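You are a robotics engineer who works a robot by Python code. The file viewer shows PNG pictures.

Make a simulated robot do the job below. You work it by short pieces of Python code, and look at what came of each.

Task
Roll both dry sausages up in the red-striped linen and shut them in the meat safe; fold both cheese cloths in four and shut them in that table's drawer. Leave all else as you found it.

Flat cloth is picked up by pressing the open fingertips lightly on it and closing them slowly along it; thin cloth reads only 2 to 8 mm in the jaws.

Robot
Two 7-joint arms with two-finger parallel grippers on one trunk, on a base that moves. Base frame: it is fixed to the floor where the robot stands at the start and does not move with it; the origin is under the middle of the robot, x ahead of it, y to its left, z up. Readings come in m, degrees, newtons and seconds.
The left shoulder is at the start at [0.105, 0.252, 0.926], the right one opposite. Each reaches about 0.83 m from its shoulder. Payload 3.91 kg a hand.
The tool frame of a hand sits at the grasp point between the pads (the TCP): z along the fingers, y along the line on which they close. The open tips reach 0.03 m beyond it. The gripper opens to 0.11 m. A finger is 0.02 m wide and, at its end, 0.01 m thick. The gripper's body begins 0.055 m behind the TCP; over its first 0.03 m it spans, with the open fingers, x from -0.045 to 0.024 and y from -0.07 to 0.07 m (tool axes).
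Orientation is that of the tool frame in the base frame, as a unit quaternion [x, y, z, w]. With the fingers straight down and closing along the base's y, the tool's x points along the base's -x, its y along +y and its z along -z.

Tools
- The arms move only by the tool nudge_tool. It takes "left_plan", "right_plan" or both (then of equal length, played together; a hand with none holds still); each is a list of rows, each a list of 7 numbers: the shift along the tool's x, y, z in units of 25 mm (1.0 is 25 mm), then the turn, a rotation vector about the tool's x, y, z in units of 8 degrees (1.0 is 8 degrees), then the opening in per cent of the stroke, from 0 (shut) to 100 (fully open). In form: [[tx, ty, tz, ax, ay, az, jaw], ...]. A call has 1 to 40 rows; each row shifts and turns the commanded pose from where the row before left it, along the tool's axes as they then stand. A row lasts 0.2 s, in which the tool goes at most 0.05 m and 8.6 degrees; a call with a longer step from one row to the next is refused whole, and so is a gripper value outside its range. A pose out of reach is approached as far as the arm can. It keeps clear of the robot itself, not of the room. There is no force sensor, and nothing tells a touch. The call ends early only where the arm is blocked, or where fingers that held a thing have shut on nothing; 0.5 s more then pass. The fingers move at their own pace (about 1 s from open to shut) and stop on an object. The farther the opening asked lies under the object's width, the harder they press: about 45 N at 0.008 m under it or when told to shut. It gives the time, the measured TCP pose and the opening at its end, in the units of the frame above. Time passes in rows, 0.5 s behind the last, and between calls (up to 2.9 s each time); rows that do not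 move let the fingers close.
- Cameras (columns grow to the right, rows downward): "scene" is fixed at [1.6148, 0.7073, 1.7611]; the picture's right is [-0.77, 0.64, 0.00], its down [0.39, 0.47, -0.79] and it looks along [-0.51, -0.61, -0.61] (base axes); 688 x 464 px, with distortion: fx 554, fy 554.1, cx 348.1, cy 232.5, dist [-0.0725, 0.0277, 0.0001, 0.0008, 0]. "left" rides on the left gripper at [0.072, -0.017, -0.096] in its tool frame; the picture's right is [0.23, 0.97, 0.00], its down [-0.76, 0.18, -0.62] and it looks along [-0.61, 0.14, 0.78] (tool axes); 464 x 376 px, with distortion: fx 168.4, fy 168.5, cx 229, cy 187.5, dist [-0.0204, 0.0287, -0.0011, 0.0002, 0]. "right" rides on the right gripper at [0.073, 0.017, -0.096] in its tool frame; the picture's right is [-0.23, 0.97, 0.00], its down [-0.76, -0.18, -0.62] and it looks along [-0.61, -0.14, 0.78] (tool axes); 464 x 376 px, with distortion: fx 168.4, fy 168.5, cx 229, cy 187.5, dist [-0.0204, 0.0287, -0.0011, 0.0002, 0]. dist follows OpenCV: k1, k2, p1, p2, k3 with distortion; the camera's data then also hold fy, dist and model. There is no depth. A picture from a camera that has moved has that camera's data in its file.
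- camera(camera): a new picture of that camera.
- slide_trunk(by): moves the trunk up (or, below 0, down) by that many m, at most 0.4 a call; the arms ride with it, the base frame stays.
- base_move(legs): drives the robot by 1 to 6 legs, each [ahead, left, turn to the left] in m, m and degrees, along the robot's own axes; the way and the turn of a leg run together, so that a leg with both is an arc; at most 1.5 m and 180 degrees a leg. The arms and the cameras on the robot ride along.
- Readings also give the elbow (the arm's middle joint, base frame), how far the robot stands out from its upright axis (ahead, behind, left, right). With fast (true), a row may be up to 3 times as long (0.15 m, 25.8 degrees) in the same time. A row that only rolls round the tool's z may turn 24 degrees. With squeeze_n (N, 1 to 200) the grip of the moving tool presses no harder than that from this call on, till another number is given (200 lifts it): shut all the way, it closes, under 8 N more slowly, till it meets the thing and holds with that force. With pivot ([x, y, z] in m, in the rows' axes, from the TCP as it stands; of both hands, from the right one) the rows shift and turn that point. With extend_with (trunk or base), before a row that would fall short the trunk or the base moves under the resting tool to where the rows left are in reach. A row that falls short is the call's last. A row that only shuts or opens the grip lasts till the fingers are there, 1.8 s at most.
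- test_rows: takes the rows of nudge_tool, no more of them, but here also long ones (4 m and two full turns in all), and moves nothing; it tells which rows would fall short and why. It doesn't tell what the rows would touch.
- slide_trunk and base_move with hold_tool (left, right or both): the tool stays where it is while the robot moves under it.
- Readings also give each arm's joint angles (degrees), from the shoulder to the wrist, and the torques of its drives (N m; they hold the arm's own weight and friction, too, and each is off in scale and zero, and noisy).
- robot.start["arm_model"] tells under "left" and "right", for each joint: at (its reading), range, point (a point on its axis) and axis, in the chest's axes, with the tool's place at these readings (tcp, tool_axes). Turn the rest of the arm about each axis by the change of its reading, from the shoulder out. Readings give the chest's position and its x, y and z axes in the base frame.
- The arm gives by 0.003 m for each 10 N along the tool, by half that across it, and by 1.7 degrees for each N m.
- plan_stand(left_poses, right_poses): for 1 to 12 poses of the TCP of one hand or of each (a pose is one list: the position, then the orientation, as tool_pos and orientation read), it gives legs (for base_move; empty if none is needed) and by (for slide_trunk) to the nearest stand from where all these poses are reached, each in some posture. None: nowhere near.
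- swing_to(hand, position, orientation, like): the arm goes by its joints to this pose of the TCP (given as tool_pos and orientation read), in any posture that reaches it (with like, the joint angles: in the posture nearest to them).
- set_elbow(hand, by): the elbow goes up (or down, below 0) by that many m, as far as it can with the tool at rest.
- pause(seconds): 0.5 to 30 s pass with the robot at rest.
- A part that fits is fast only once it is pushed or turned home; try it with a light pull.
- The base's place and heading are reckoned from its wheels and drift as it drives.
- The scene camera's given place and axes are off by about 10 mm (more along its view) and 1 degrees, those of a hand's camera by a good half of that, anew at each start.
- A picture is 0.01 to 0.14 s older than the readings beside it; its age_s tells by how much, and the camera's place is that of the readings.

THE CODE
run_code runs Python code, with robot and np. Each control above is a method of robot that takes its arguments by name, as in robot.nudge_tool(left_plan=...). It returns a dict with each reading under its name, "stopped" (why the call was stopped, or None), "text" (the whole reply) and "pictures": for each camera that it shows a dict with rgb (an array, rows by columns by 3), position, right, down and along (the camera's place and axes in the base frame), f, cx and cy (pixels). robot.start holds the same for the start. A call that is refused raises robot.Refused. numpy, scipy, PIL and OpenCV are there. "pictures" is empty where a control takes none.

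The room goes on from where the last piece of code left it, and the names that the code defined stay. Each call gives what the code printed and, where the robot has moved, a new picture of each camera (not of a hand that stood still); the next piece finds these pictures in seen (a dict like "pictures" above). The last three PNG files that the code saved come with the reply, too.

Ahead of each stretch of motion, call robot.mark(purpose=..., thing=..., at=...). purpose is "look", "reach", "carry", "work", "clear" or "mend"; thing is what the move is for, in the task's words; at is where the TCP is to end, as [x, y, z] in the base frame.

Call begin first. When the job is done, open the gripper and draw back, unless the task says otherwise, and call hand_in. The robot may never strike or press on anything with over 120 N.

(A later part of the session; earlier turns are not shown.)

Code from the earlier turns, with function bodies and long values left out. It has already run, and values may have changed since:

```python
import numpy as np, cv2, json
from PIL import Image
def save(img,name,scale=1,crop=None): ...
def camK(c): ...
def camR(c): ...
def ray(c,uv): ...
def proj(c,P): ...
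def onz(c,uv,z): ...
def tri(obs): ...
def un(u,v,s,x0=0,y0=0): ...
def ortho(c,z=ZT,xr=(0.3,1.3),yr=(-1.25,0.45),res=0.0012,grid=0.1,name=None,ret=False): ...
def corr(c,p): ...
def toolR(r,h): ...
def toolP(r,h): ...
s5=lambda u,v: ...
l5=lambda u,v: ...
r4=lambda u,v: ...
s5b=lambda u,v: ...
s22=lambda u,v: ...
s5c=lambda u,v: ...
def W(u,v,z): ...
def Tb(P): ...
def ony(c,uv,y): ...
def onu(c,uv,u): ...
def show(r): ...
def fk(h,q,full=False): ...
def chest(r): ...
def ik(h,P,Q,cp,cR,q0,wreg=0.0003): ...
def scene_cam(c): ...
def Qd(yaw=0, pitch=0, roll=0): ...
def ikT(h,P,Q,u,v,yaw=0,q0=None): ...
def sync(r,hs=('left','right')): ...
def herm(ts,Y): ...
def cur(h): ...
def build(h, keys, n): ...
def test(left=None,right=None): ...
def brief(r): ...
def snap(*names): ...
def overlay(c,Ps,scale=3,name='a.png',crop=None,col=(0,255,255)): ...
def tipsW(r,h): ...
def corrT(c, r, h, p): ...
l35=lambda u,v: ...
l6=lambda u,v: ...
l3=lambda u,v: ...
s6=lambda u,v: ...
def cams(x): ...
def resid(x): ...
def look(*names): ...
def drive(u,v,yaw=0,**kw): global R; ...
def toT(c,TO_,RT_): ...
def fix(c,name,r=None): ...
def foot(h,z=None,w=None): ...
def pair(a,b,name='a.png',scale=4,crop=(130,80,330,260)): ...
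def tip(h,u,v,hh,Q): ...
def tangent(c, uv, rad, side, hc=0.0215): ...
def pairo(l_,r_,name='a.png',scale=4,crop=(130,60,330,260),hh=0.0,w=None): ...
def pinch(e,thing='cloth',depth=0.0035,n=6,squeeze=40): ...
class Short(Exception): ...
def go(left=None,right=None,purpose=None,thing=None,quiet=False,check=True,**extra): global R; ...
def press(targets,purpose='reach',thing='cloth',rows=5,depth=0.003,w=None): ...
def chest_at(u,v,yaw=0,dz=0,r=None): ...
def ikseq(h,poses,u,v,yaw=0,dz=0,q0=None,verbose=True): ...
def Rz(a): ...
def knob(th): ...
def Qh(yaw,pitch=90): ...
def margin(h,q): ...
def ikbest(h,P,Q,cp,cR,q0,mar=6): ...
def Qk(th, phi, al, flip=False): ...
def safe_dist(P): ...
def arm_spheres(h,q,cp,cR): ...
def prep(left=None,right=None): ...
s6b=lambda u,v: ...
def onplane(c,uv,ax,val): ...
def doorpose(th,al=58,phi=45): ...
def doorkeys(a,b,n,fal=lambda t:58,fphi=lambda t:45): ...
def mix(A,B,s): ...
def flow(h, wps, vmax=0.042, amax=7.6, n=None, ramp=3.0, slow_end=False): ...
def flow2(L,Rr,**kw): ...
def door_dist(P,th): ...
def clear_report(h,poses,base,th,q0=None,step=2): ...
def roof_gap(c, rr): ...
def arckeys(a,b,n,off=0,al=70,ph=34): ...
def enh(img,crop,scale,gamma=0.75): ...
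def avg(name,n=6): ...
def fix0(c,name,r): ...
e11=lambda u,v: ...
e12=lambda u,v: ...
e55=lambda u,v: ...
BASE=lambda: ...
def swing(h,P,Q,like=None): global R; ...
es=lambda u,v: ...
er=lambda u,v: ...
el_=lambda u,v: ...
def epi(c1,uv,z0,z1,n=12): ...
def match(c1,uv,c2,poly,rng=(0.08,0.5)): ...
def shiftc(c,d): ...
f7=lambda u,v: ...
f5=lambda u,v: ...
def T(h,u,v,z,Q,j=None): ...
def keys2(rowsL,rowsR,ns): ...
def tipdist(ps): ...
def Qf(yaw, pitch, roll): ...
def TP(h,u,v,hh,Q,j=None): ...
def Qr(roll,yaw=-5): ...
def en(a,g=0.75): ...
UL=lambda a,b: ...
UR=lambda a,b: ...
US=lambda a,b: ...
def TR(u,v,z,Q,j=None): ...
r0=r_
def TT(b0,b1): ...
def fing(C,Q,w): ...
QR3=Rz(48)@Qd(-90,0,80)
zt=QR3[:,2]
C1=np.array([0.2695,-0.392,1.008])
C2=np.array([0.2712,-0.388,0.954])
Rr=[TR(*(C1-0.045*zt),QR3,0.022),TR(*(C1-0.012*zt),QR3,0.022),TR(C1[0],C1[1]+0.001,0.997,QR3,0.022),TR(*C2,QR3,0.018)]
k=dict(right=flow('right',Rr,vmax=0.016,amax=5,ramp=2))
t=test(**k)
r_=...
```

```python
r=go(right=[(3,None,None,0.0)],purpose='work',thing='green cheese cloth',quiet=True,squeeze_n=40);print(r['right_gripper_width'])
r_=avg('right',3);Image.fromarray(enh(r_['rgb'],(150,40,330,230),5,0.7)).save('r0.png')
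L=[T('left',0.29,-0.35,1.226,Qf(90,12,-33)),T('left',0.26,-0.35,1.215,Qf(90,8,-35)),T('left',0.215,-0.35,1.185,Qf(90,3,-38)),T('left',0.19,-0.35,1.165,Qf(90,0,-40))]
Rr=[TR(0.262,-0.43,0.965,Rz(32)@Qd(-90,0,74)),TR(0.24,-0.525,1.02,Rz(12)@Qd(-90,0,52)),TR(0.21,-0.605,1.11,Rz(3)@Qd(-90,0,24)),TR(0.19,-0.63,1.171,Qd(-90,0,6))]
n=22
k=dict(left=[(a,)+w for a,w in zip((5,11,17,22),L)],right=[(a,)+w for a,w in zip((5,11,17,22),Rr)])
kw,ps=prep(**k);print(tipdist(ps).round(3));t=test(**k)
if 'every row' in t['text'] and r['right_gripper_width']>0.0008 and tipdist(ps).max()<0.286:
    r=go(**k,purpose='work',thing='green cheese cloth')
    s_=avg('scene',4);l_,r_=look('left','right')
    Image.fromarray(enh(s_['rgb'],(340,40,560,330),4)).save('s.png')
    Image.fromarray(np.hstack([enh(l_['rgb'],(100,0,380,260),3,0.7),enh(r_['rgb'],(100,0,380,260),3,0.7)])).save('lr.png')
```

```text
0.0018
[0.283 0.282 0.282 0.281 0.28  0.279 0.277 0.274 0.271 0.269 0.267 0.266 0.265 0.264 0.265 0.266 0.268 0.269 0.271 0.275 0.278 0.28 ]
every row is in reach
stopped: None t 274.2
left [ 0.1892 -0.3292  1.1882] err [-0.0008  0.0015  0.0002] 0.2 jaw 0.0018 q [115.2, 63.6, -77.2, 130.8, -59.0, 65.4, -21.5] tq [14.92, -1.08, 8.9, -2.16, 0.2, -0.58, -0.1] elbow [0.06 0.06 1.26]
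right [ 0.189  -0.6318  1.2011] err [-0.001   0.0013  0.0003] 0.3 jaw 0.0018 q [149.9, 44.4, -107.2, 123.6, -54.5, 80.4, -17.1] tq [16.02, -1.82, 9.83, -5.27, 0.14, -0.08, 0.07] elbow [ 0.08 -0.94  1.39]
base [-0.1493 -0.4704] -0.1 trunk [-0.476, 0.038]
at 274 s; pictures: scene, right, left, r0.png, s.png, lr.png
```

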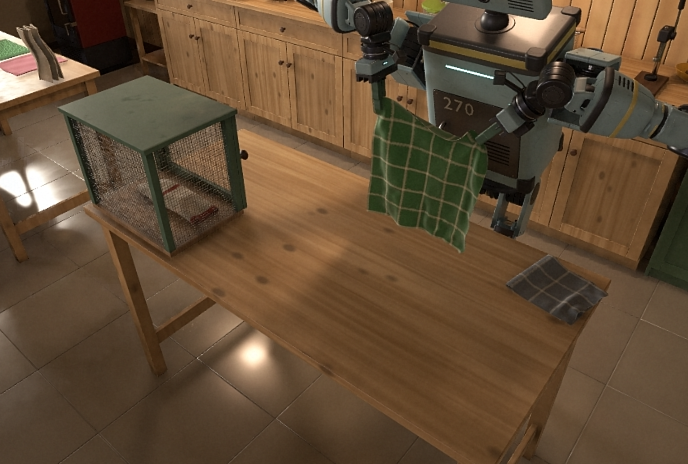

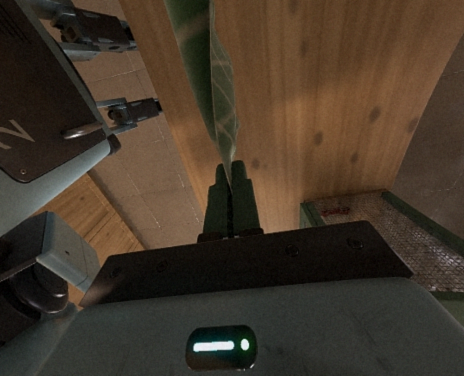

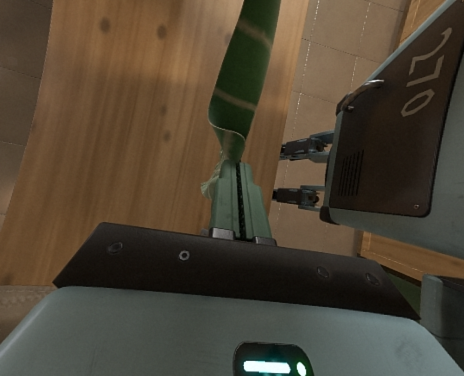

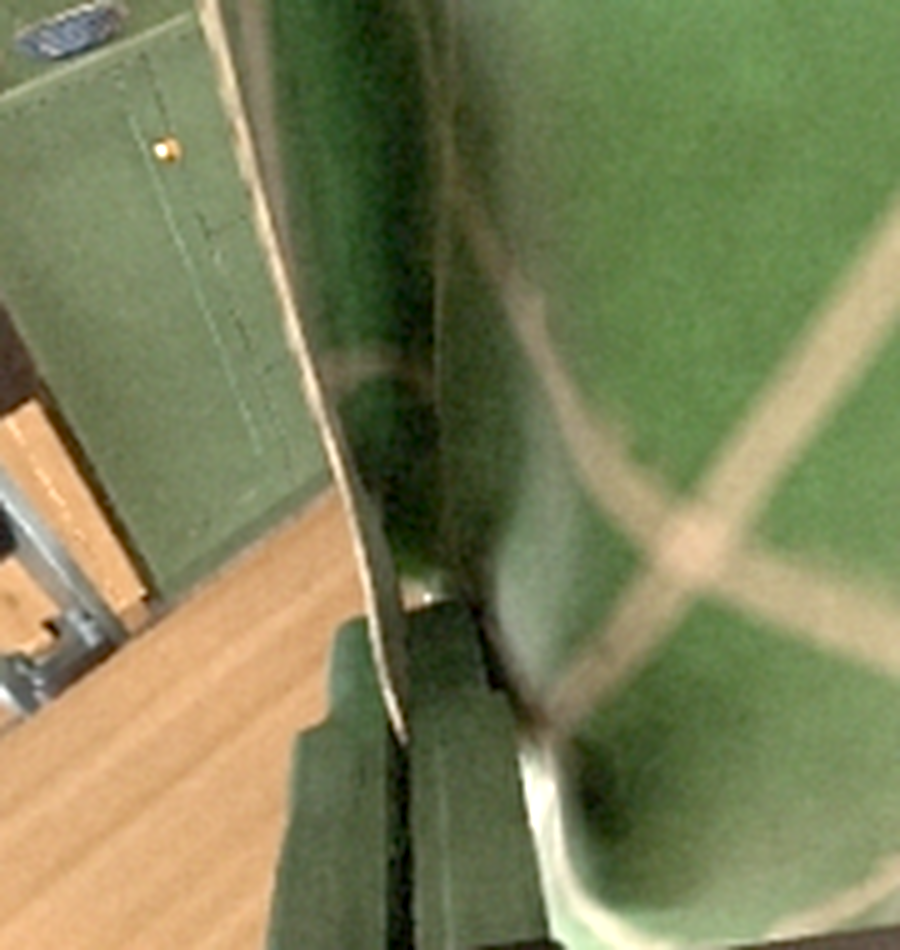

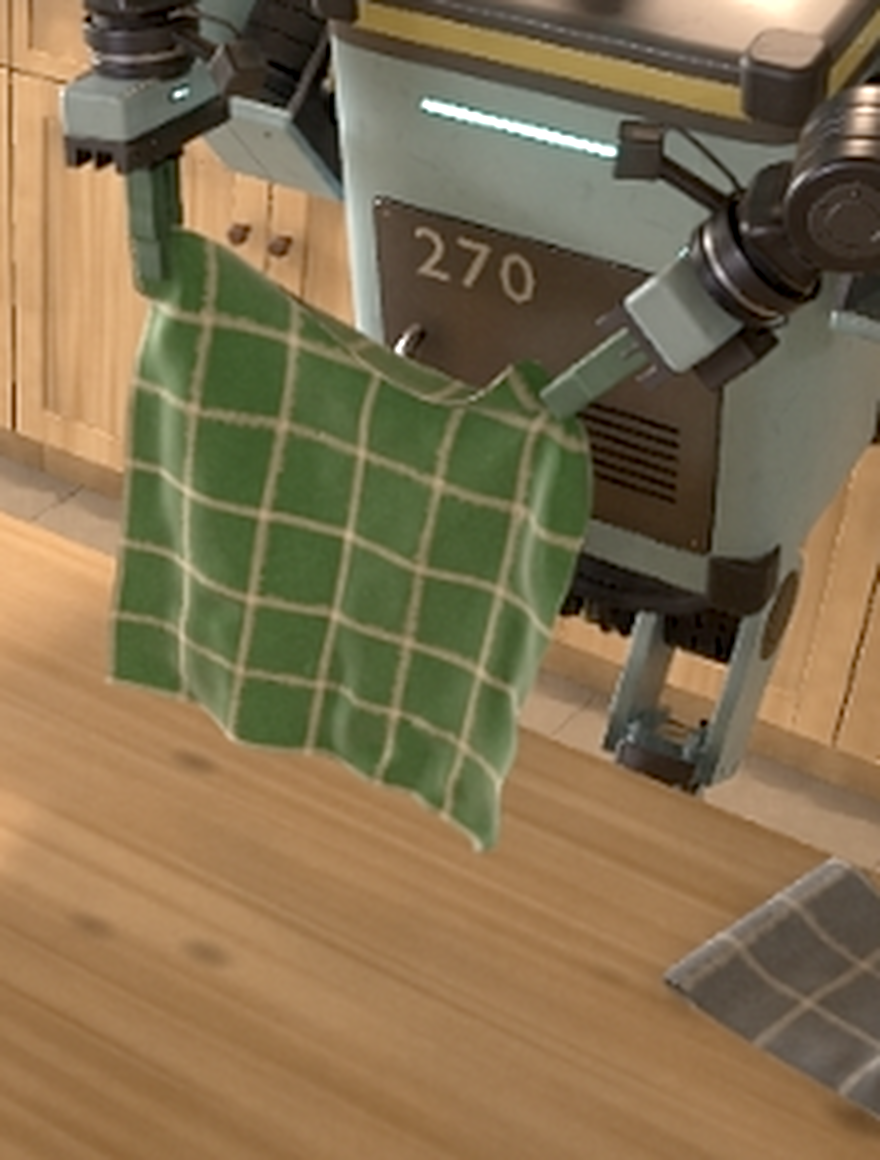

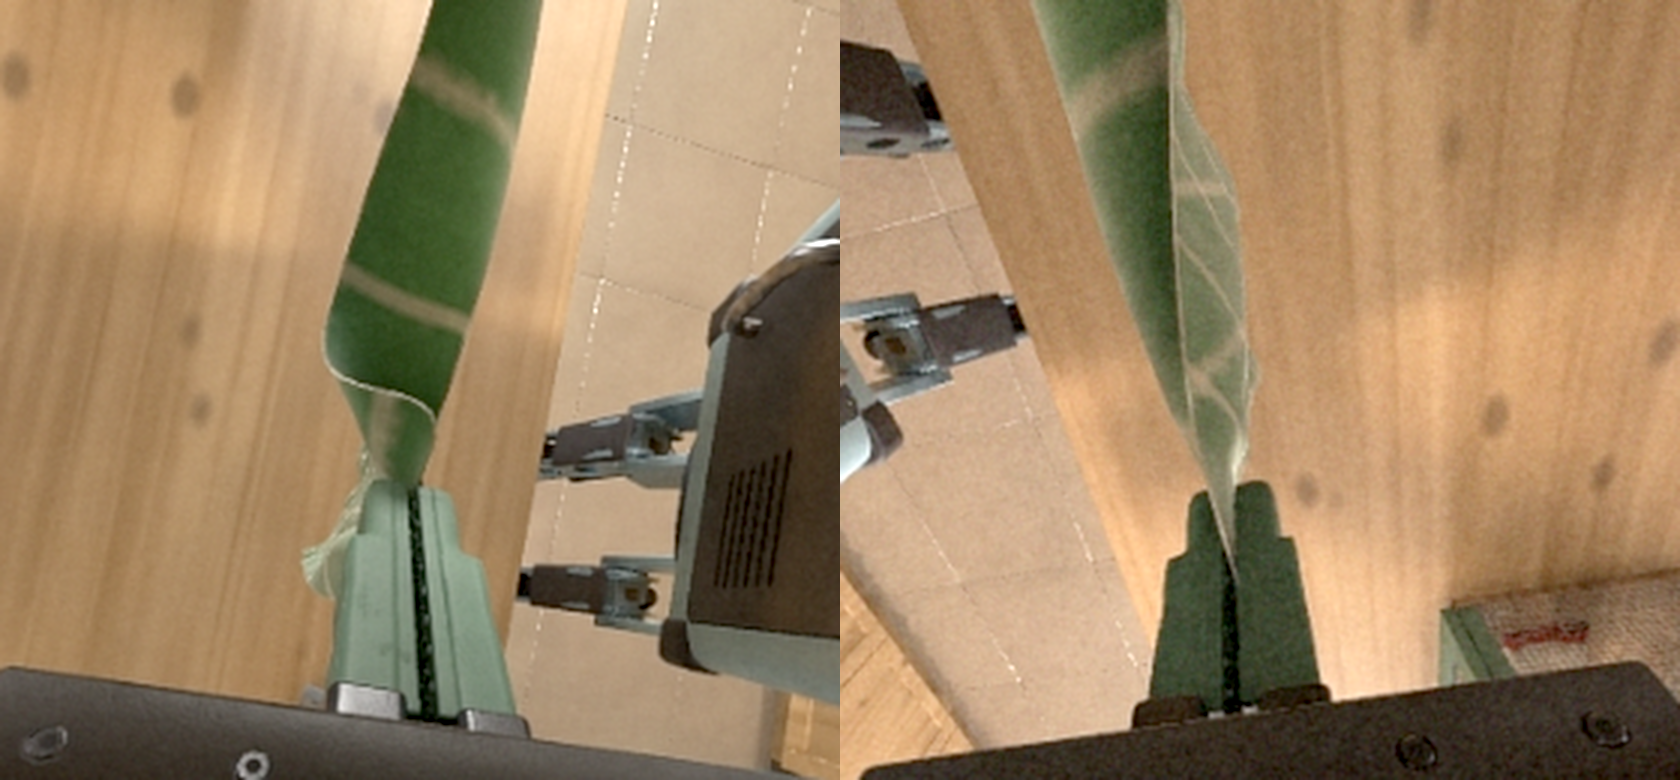

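```python
print(onplane(s_,un(110,680,4,340,40),0,0.20),onplane(s_,un(485,850,4,340,40),0,0.21))
robot.mark(purpose='carry',thing='green cheese cloth',at=[float(a) for a in W(0.08,-0.33,1.188)])
r=drive(-0.262,-0.47,0)
s_=avg('scene',4);l_,r_=look('left','right')
Image.fromarray(enh(s_['rgb'],(370,30,590,290),4)).save('s.png')
```

```text
[ 0.2    -0.6502  0.8464] [ 0.21   -0.3389  0.8513]
stopped: None t 276.0
left [ 0.0773 -0.3292  1.1879] err [0. 0. 0.] 0.0 jaw 0.0018 q [115.2, 63.6, -77.2, 130.8, -59.0, 65.4, -21.5] tq [14.38, -0.94, 8.87, -2.24, 0.32, -0.62, -0.16] elbow [-0.05  0.06  1.26]
right [ 0.0778 -0.6315  1.2004] err [0. 0. 0.] 0.0 jaw 0.0018 q [149.8, 44.4, -107.2, 123.6, -54.7, 80.3, -17.1] tq [15.42, -2.14, 9.61, -5.88, 0.24, 0.01, 0.0] elbow [-0.04 -0.94  1.39]
base [-0.2616 -0.477 ] -0.2 trunk [-0.476, 0.039]
at 276 s; pictures: scene, right, left, s.png
```

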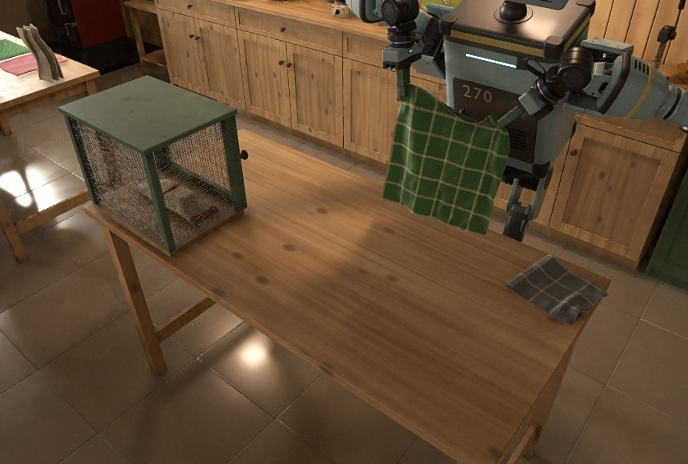

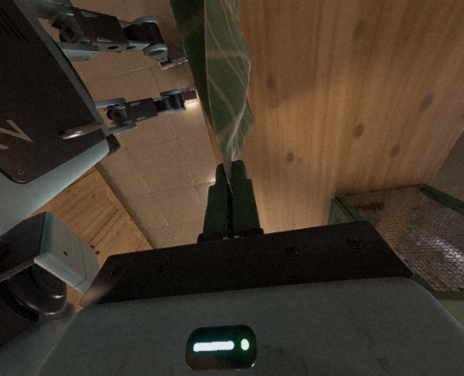

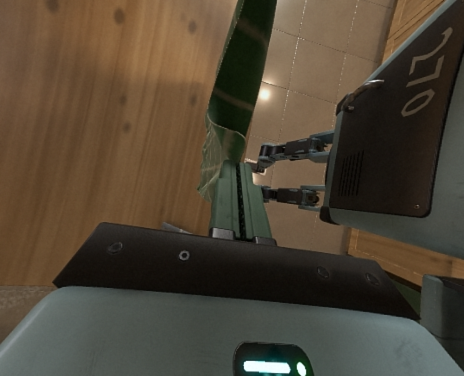

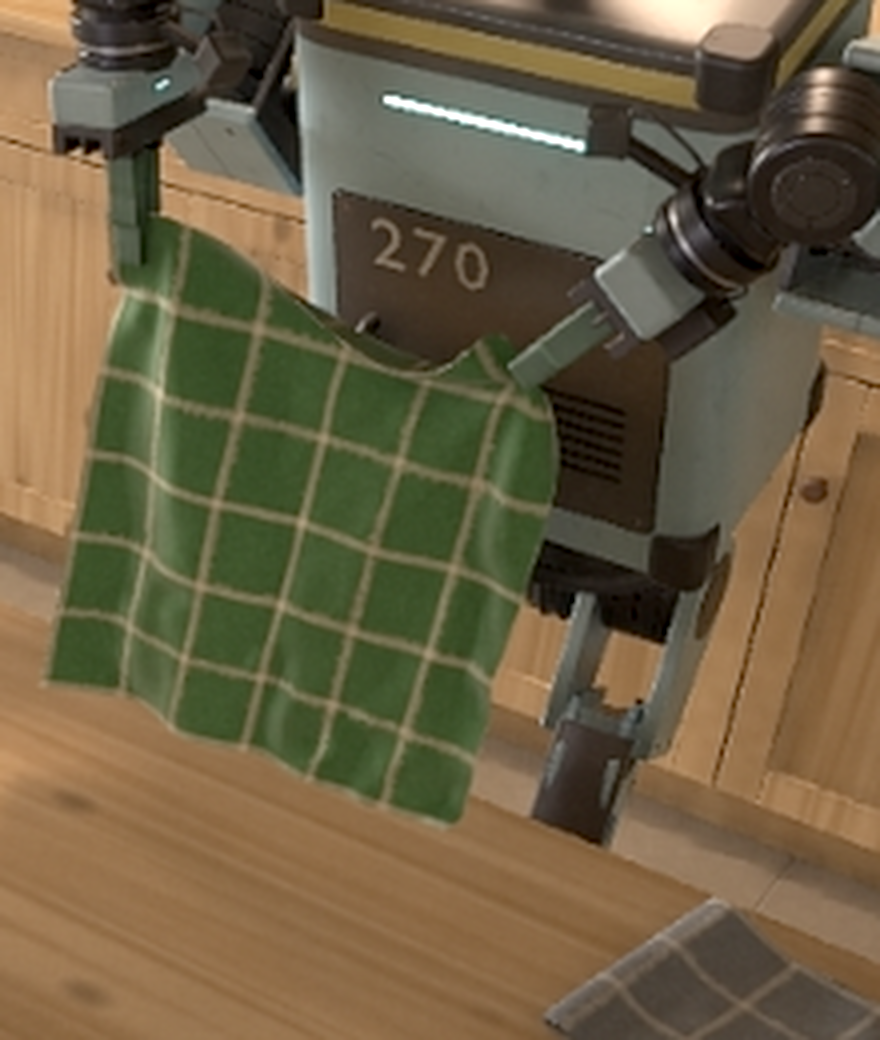

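```python
s_=look('scene');print(onplane(s_,un(48,685,4,370,30),0,0.07));save(s_['rgb'],'s0.png',3,(370,30,590,290))
QL=Qf(90,0,-40);QR=Qd(-90,0,6)
pts=[(0.086,0.324),(0.135,0.29),(0.20,0.225),(0.265,0.15),(0.305,0.105)]
L=[TP('left',u-0.004*i,-0.347,h-0.008,QL) for i,(u,h) in enumerate(pts)]
Rr=[TP('right',u,-0.633,h,QR) for u,h in pts]
k=flow2(L,Rr,vmax=0.024,slow_end=True);kw,ps=prep(**k);print(tipdist(ps).round(3));t=test(**k)
if 'every row' in t['text']:
    r=go(**k,purpose='work',thing='green cheese cloth')
    s_=avg('scene',6);l_,r_=look('left','right')
    Image.fromarray(en(ortho(s_,0.795,(-0.03,0.40),(-0.75,-0.20),0.0006,0.05,ret=True))).save('s.png')
    a=ortho(l_,0.80,(-0.02,0.40),(-0.72,-0.24),0.0006,0.05,ret=True);b=ortho(r_,0.806,(-0.02,0.40),(-0.72,-0.24),0.0006,0.05,ret=True)
    Image.fromarray(en(np.hstack([a,b]))).save('o.png')
```

```text
[ 0.07   -0.6892  0.7924]
[0.281 0.284 0.286 0.286 0.286 0.286 0.286 0.286 0.286 0.286 0.286 0.286 0.286 0.286 0.286 0.286 0.287 0.287 0.287]
every row is in reach
stopped: None t 283.4
left [ 0.2883 -0.3279  0.9193] err [-0.0007 -0.0002  0.0003] 0.3 jaw 0.0018 q [87.0, 38.9, -86.2, 77.5, -66.7, 56.6, -65.0] tq [23.31, 1.27, 10.15, 0.97, 0.38, -0.37, -0.1] elbow [ 0.04 -0.04  1.13]
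right [ 0.3034 -0.6364  0.9397] err [-0.0016 -0.0003 -0.0001] 0.3 jaw 0.0018 q [112.0, 25.0, -117.2, 75.2, -72.9, 63.5, -45.8] tq [26.79, 0.54, 10.52, -2.23, 0.03, -0.18, 0.09] elbow [ 0.08 -0.84  1.24]
base [-0.2619 -0.4769] -0.2 trunk [-0.476, 0.039]
at 284 s; pictures: scene, right, left, s0.png, s.png, o.png
```

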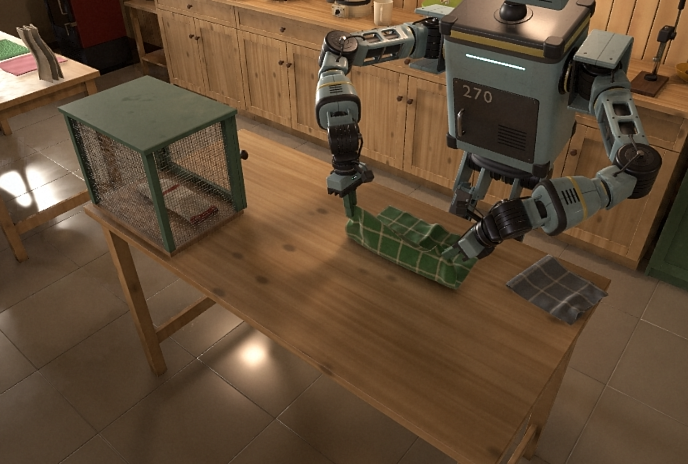

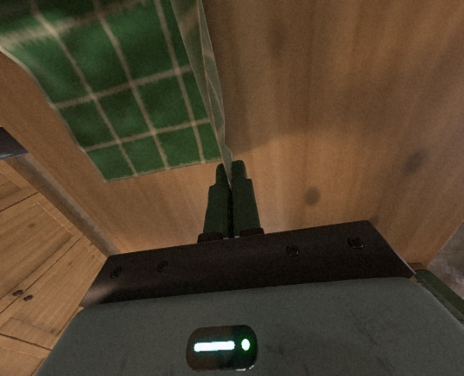

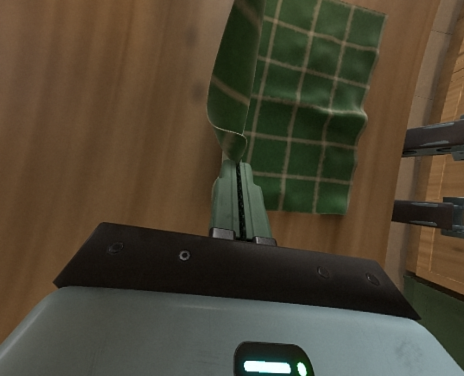

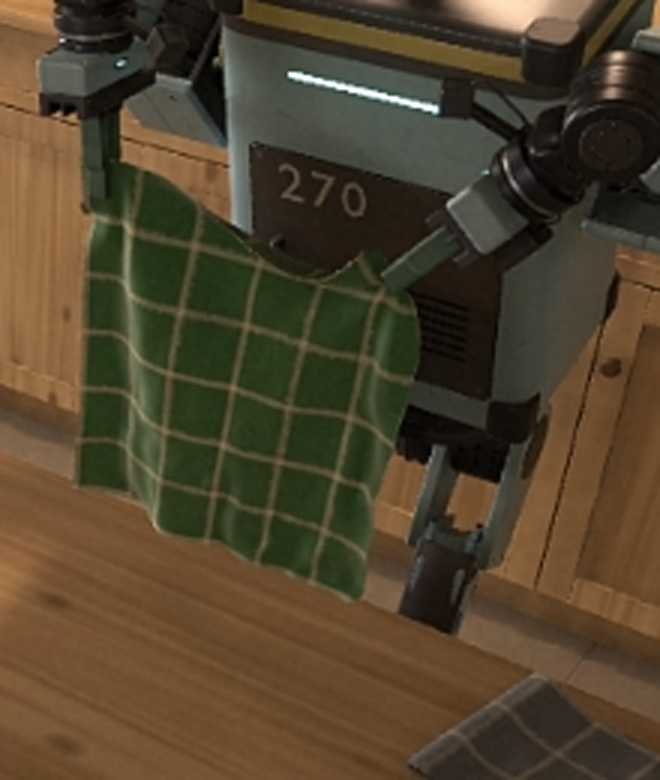

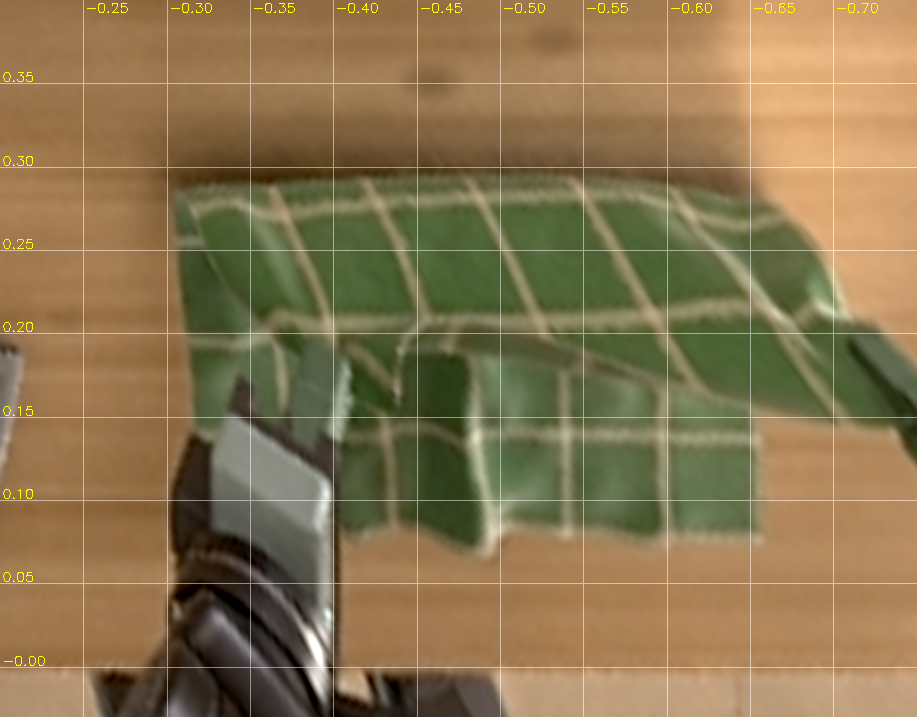

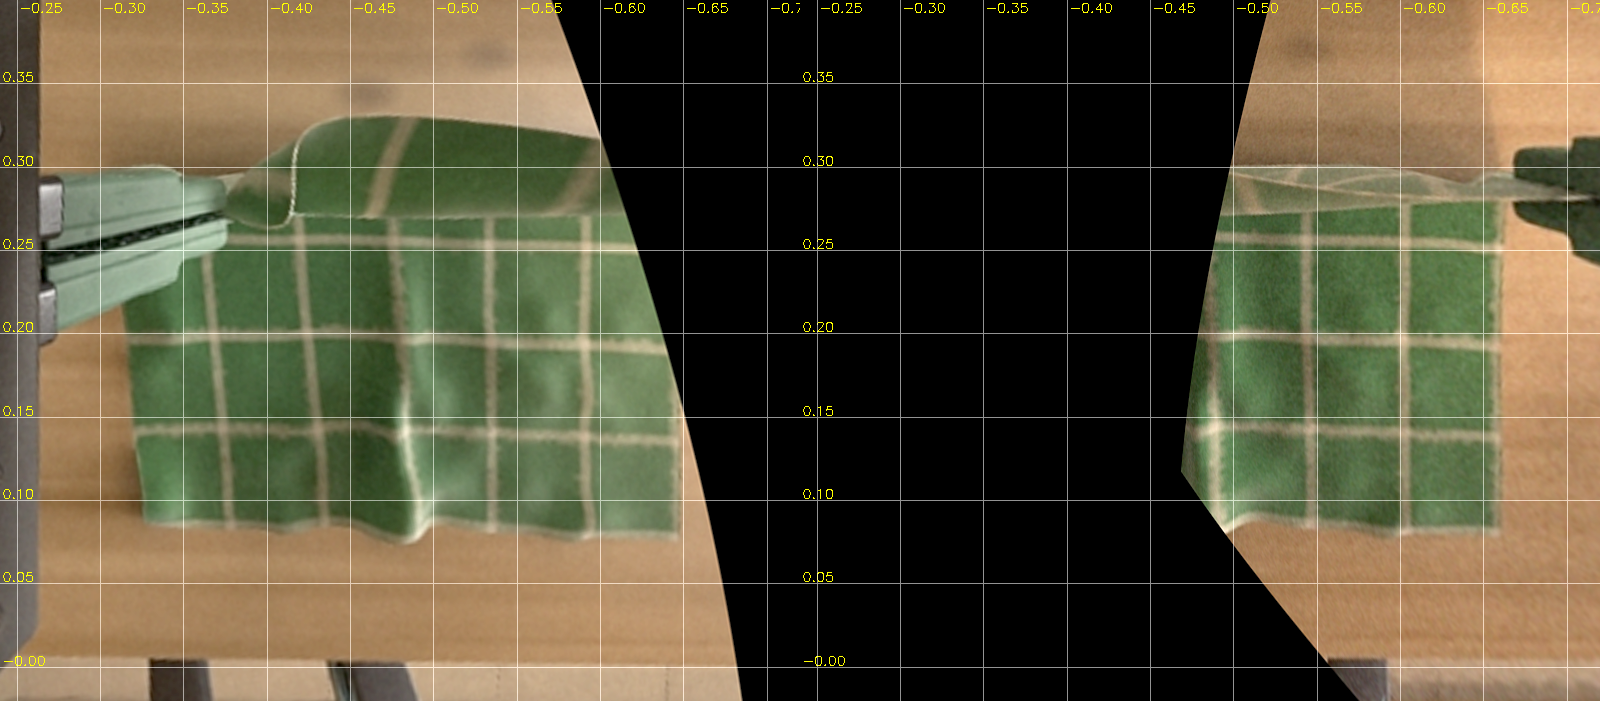

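```python
def Qdg(yaw,p): return Rz(yaw)@Qd(90,p)
L=[TP('left',0.245,-0.350,0.108,Qf(88,18,-36)),TP('left',0.19,-0.353,0.092,Qdg(-30,46)),TP('left',0.153,-0.355,0.05,Qdg(-35,52))]
Rr=[TP('right',0.245,-0.637,0.126,Qf(-90,20,6)),TP('right',0.173,-0.641,0.105,Qf(-90,42,4)),TP('right',0.130,-0.643,0.055,Qf(-90,50,2))]
k=flow2(L,Rr,vmax=0.024,amax=6,slow_end=True);kw,ps=prep(**k);print(tipdist(ps).round(3));t=test(**k)
if 'every row' in t['text']:
    r=go(**k,purpose='work',thing='green cheese cloth')
    s_=avg('scene',6);l_,r_=look('left','right')
    Image.fromarray(enh(s_['rgb'],(335,165,535,315),6)).save('s.png')
    Image.fromarray(np.hstack([enh(l_['rgb'],(80,0,380,280),3),enh(r_['rgb'],(80,0,380,280),3)])).save('lr.png')
```

```text
[0.287 0.287 0.287 0.287 0.287 0.288 0.288 0.288 0.289 0.29  0.291 0.29  0.289 0.289 0.289 0.289]
right hand would fall short: row 11, 12, 13, 14, 16 (row 11: joint 3, 5 at its end (1 is at the shoulder); short by 0.008 m and 1.0 degrees; another posture of the arm reaches the last pose; with extend_with the robot looks for a place from which the rows are in reach)
at 284 s; pictures: scene
```

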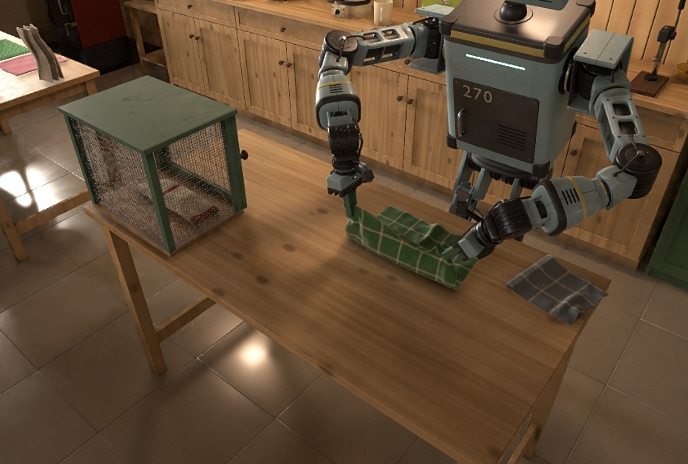

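```python
for pR,rR in ((45,-6),(42,-4),(40,0),(36,0),(32,0)):
    Rr=[TP('right',0.245,-0.637,0.126,Qf(-90,pR*0.4,3)),TP('right',0.173,-0.641,0.105,Qf(-90,pR*0.82,rR)),TP('right',0.130,-0.643,0.055,Qf(-90,pR,rR))]
    k=flow2(L,Rr,vmax=0.024,amax=6,slow_end=True);print(pR,rR);t=test(**k)
    if 'every row' in t['text']: break
if 'every row' in t['text']:
    r=go(**k,purpose='work',thing='green cheese cloth')
    s_=avg('scene',6);l_,r_=look('left','right')
    Image.fromarray(enh(s_['rgb'],(335,165,535,315),6)).save('s.png')
    Image.fromarray(np.hstack([enh(l_['rgb'],(80,0,380,280),3),enh(r_['rgb'],(80,0,380,280),3)])).save('lr.png')
```

```text
45 -6
every row is in reach
stopped: None t 287.6
left [ 0.133  -0.3407  0.8683] err [-0.0006  0.0007  0.0008] 0.2 jaw 0.0018 q [15.3, 36.9, -34.7, 127.8, -163.4, 52.0, -73.2] tq [8.13, 2.4, 4.84, 5.17, -0.47, -0.96, -0.12] elbow [-0.2  -0.04  0.95]
right [ 0.1082 -0.6401  0.8821] err [-0.0007 -0.0002  0.001 ] 0.3 jaw 0.0018 q [102.0, 27.8, -134.5, 133.7, -163.4, 91.3, 38.6] tq [16.66, 0.15, 7.29, 3.22, -0.79, 0.71, 0.02] elbow [ 0.07 -0.86  1.18]
base [-0.2619 -0.4769] -0.2 trunk [-0.476, 0.039]
at 288 s; pictures: scene, right, left, s.png, lr.png
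```

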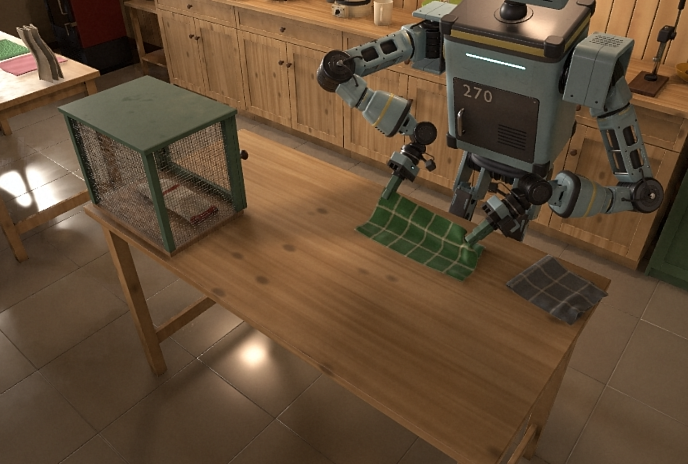

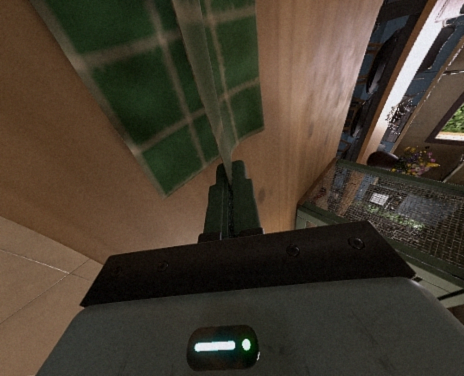

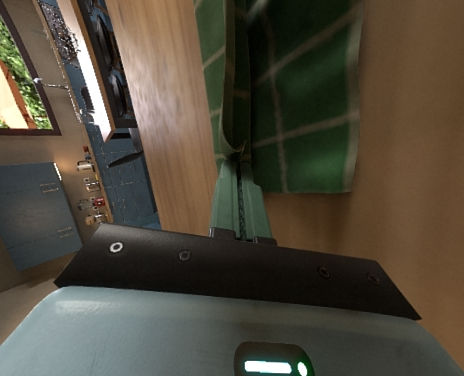

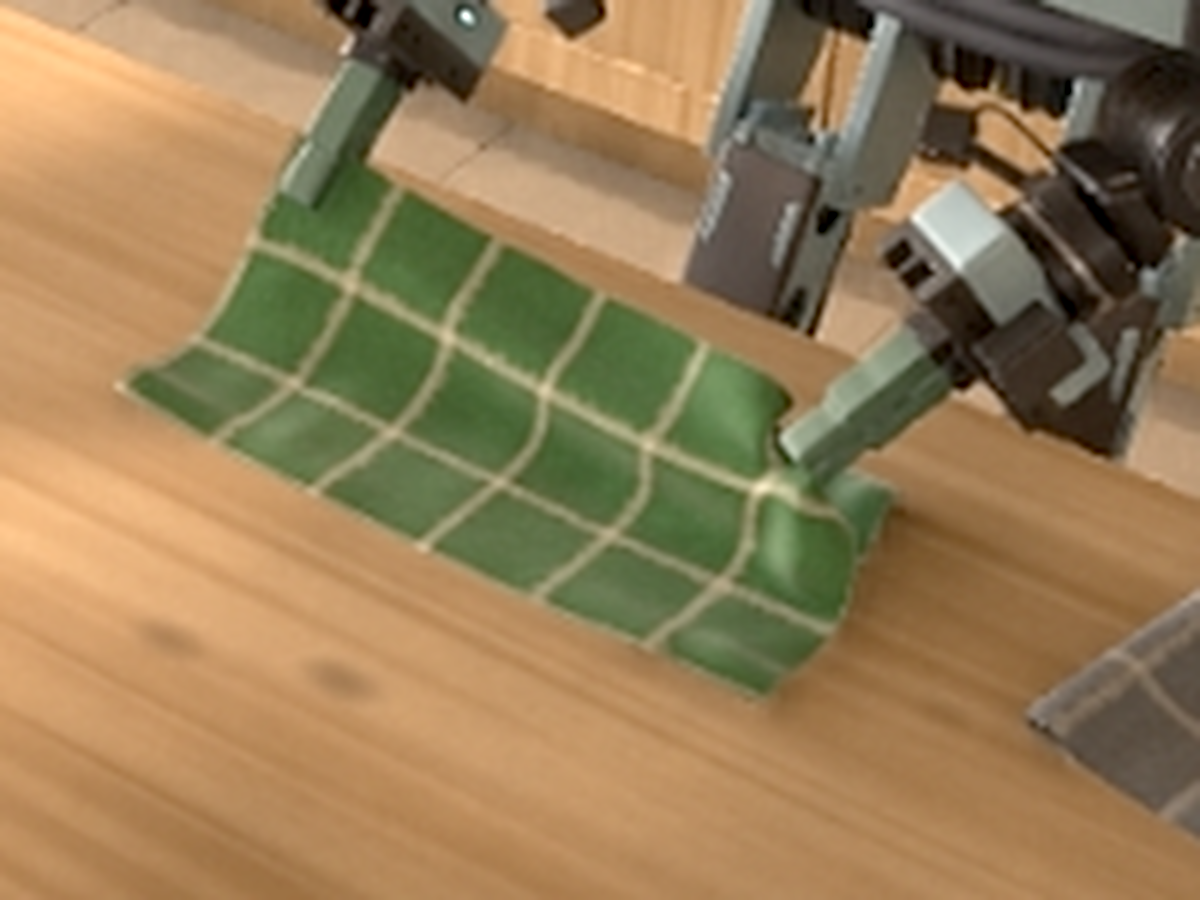

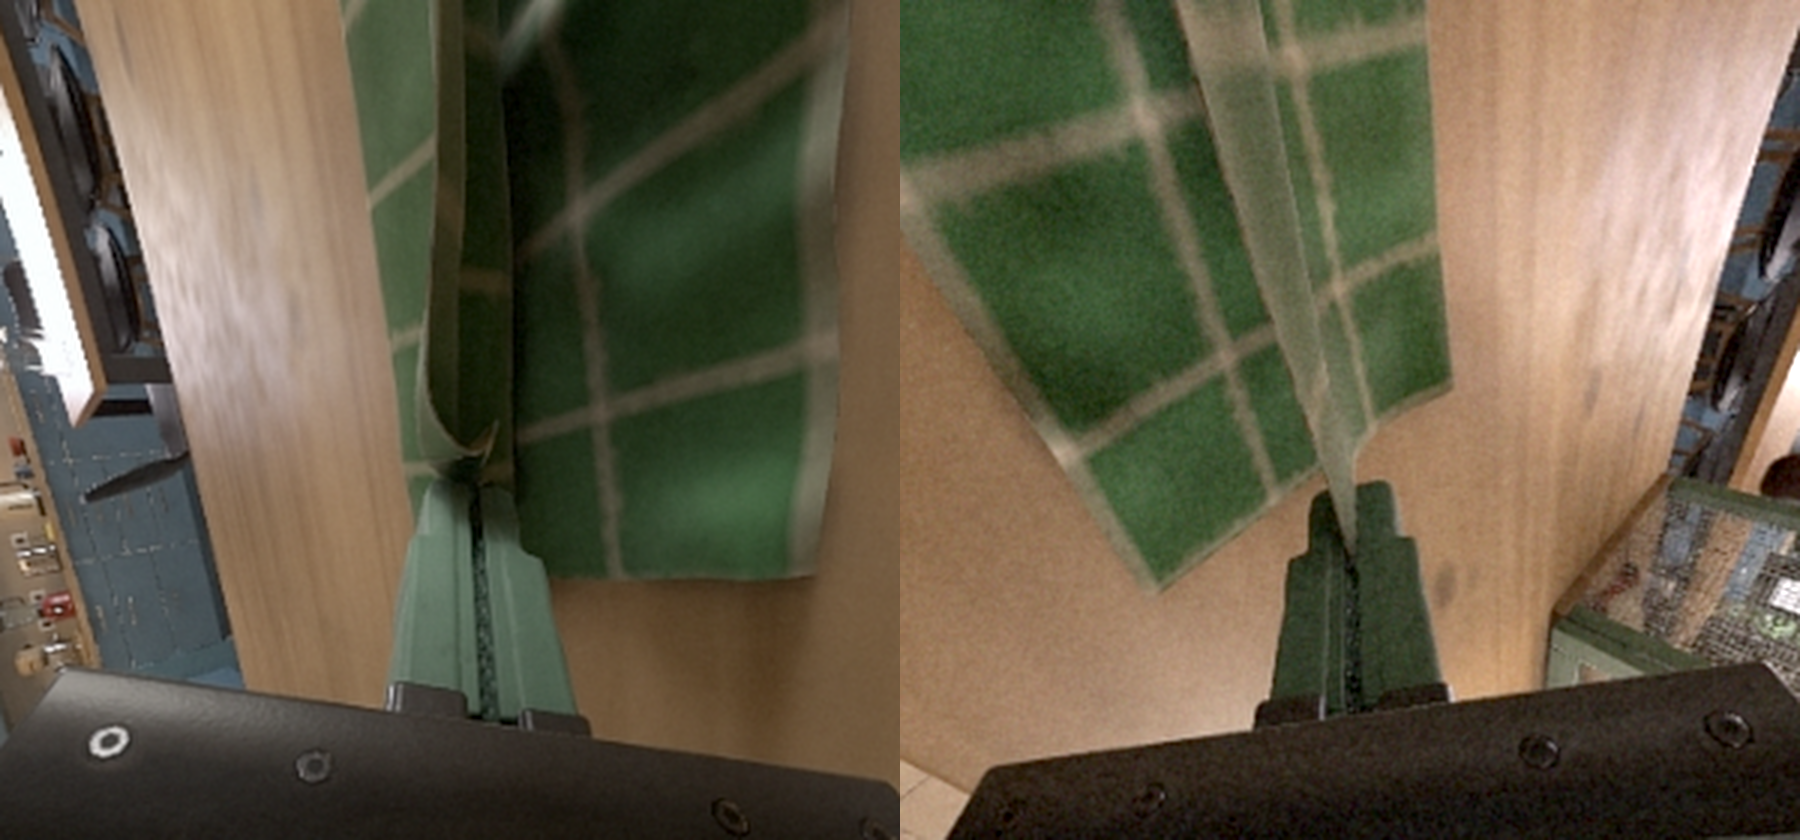

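```python
print(onz(l_,un(810,575,3,80,0),0.80),onz(r_,un(1158-900,592,3,80,0),0.806))
QL=Qdg(-38,46);QR=Qf(-90,42,-5)
pl=tip('left',0.139,-0.357,0.022,QL);pr=tip('right',0.110,-0.645,0.015,QR)
k=dict(left=[(4,pl,QL,None),(6,pl+[0,0,0.002],QL,0.03),(9,pl-0.05*QL[:,2],QL,0.034),(14,tip('left',0.09,-0.30,0.14,Qd(50,15)),Qd(50,15),0.04)],
       right=[(4,pr,QR,None),(6,pr+[0,0,0.002],QR,0.018),(9,pr-0.05*QR[:,2],Qf(-90,38,-4),0.026),(14,tip('right',0.08,-0.64,0.14,Qd(-62,15)),Qd(-62,15),0.04)])
t=test(**k)
if 'every row' in t['text']:
    r=go(**k,purpose='work',thing='green cheese cloth')
    s_=avg('scene',6);l_,r_=look('left','right')
    Image.fromarray(enh(s_['rgb'],(335,175,535,305),6)).save('s.png')
    a=ortho(l_,0.802,(-0.02,0.32),(-0.70,-0.26),0.0006,0.05,ret=True);b=ortho(r_,0.808,(-0.02,0.32),(-0.70,-0.26),0.0006,0.05,ret=True)
    Image.fromarray(en(np.hstack([a,b]))).save('o.png')
```

```text
[ 0.0835 -0.3281  0.8   ] [ 0.0775 -0.6617  0.806 ]
rows stretched to 16
right hand would fall short: row 13, 14 (row 13: joint 4 at its end (1 is at the shoulder); short by 0.021 m and 8.0 degrees; another posture of the arm reaches the last pose; with extend_with the robot looks for a place from which the rows are in reach)
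at 288 s; pictures: scene
```

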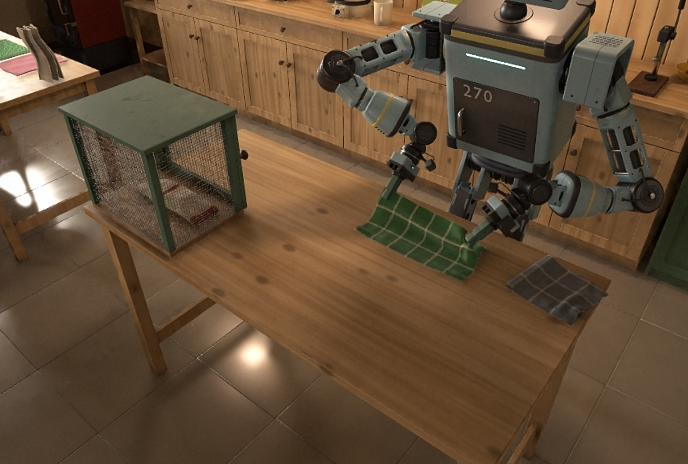

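```python
QL=Qdg(-38,46);QR=Qf(-90,42,-5)
pl=tip('left',0.137,-0.358,0.022,QL);pr=tip('right',0.108,-0.646,0.015,QR)
k=dict(left=[(4,pl,QL,None),(6,pl+[0,0,0.002],QL,0.03),(9,pl-0.05*QL[:,2],QL,0.034),(15,tip('left',0.10,-0.31,0.13,Qd(45,15)),Qd(45,15),0.045)],
       right=[(4,pr,QR,None),(6,pr+[0,0,0.002],QR,0.018),(9,pr-0.045*QR[:,2],Qf(-90,34,-4),0.026),(15,tip('right',0.11,-0.69,0.12,Qd(-75,4)),Qd(-75,4),0.04)])
t=test(**k)
if 'every row' in t['text']:
    r=go(**k,purpose='work',thing='green cheese cloth')
    s_=avg('scene',6);l_,r_=look('left','right')
    Image.fromarray(enh(s_['rgb'],(335,175,535,305),6)).save('s.png')
    a=ortho(l_,0.802,(-0.02,0.32),(-0.70,-0.26),0.0006,0.05,ret=True);b=ortho(r_,0.808,(-0.02,0.32),(-0.70,-0.26),0.0006,0.05,ret=True)
    Image.fromarray(en(np.hstack([a,b]))).save('o.png')
```

```text
rows stretched to 17
every row is in reach
rows stretched to 17
stopped: None t 292.0
left [ 0.0909 -0.3096  0.9578] err [-0.0014  0.0004 -0.0002] 0.4 jaw 0.0452 q [52.5, 36.0, -50.4, 136.8, -136.3, 115.1, -64.4] tq [13.69, 1.66, 6.61, 2.8, -0.42, -0.21, -0.12] elbow [-0.04 -0.05  1.01]
right [ 0.1063 -0.6896  0.9548] err [-0.0016  0.0004 -0.0001] 0.2 jaw 0.0412 q [121.1, 48.4, -123.1, 128.5, -99.9, 66.1, -25.1] tq [17.71, -1.36, 10.07, 0.47, -0.06, 0.12, 0.03] elbow [ 0.01 -0.96  1.27]
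base [-0.2619 -0.4769] -0.2 trunk [-0.476, 0.039]
at 292 s; pictures: scene, right, left, s.png, o.png
```

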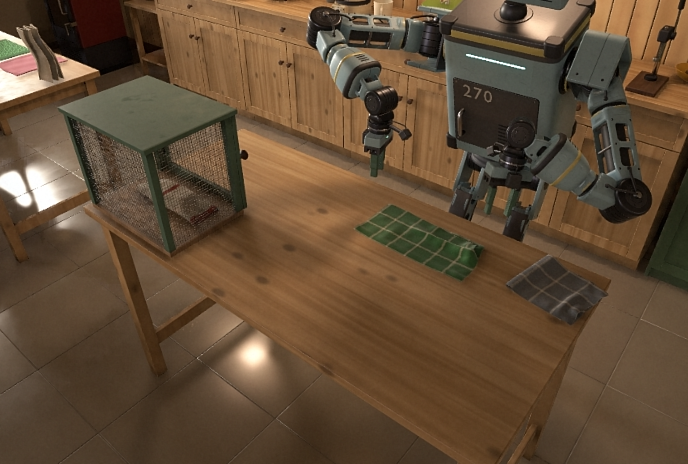

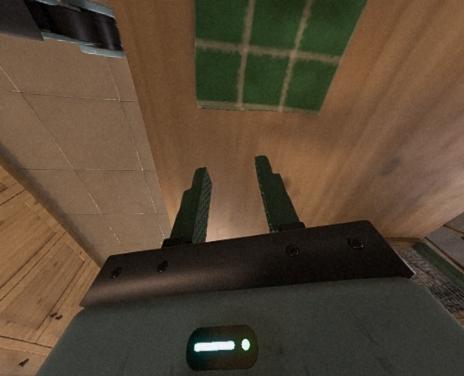

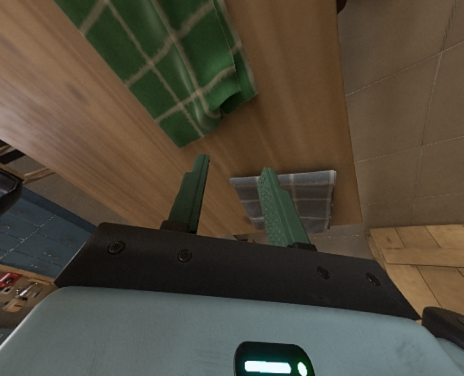

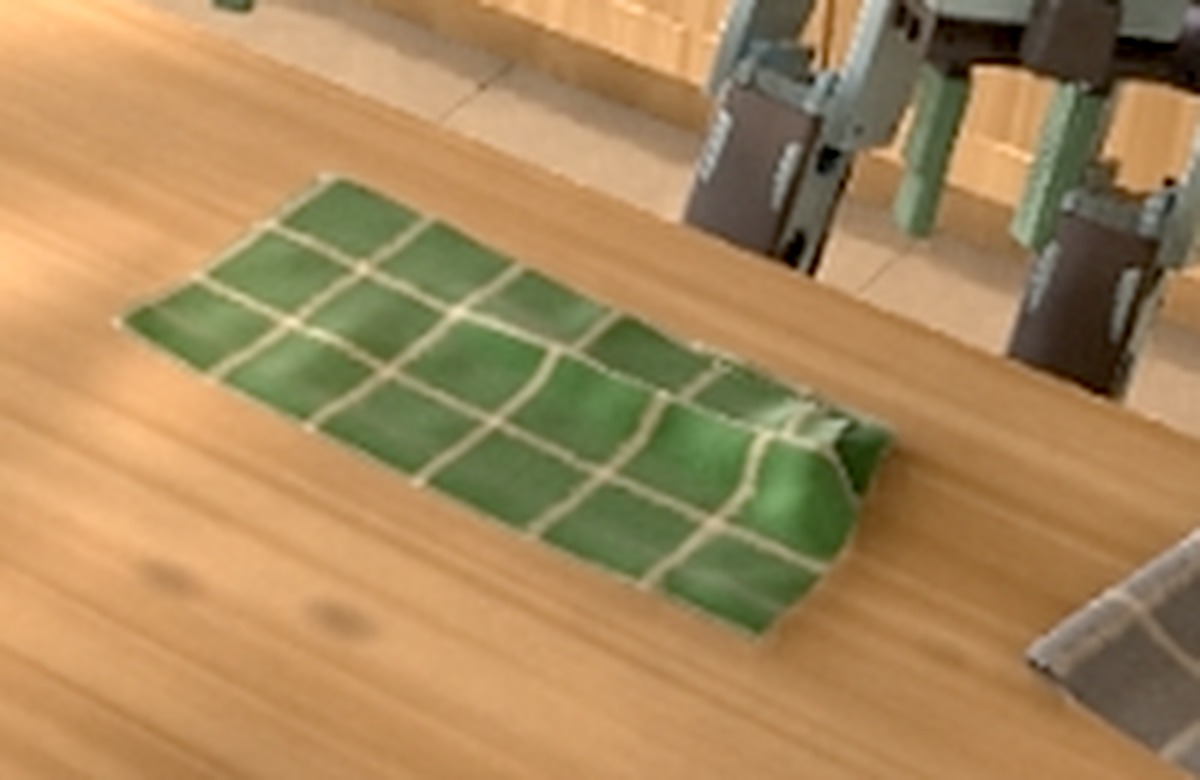

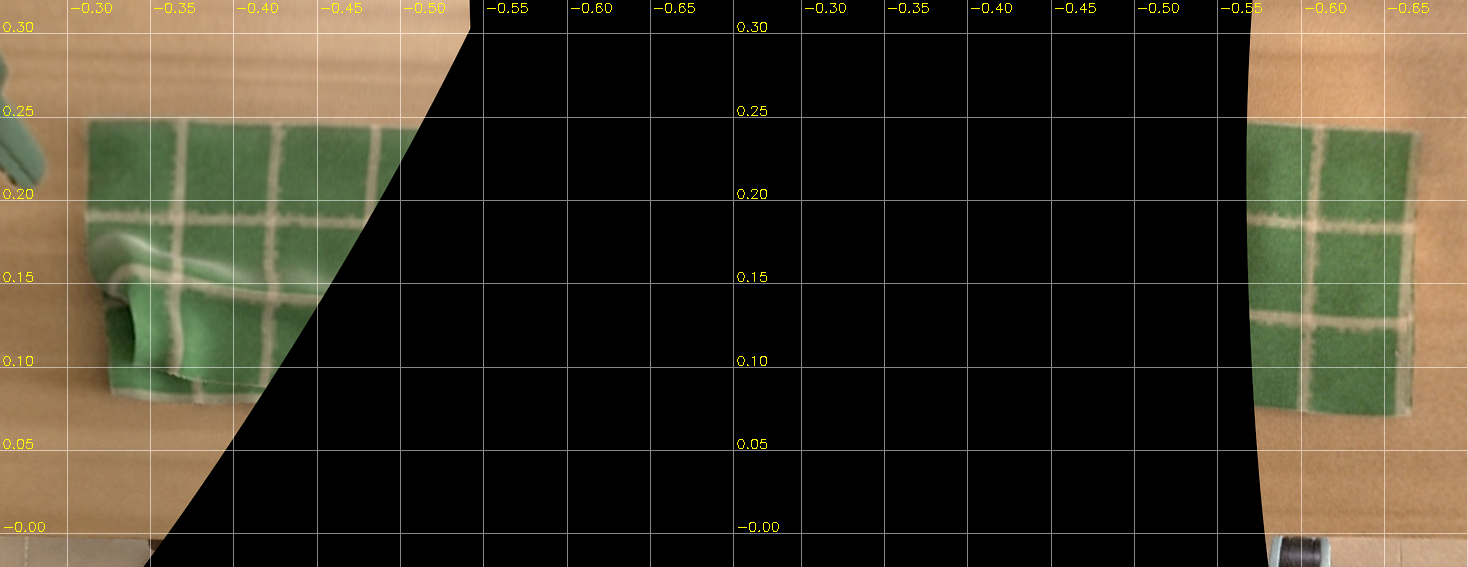

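```python
l_=avg('left',10);s_=avg('scene',12)
Image.fromarray(enh(l_['rgb'],(160,40,275,155),9,0.65)).save('l.png')
Image.fromarray(enh(s_['rgb'],(440,222,495,285),16,0.75)).save('s.png')
print(l_['position'])
```

```text
[ 0.0306 -0.3785  1.0359]
at 292 s; pictures: l.png, s.png
```

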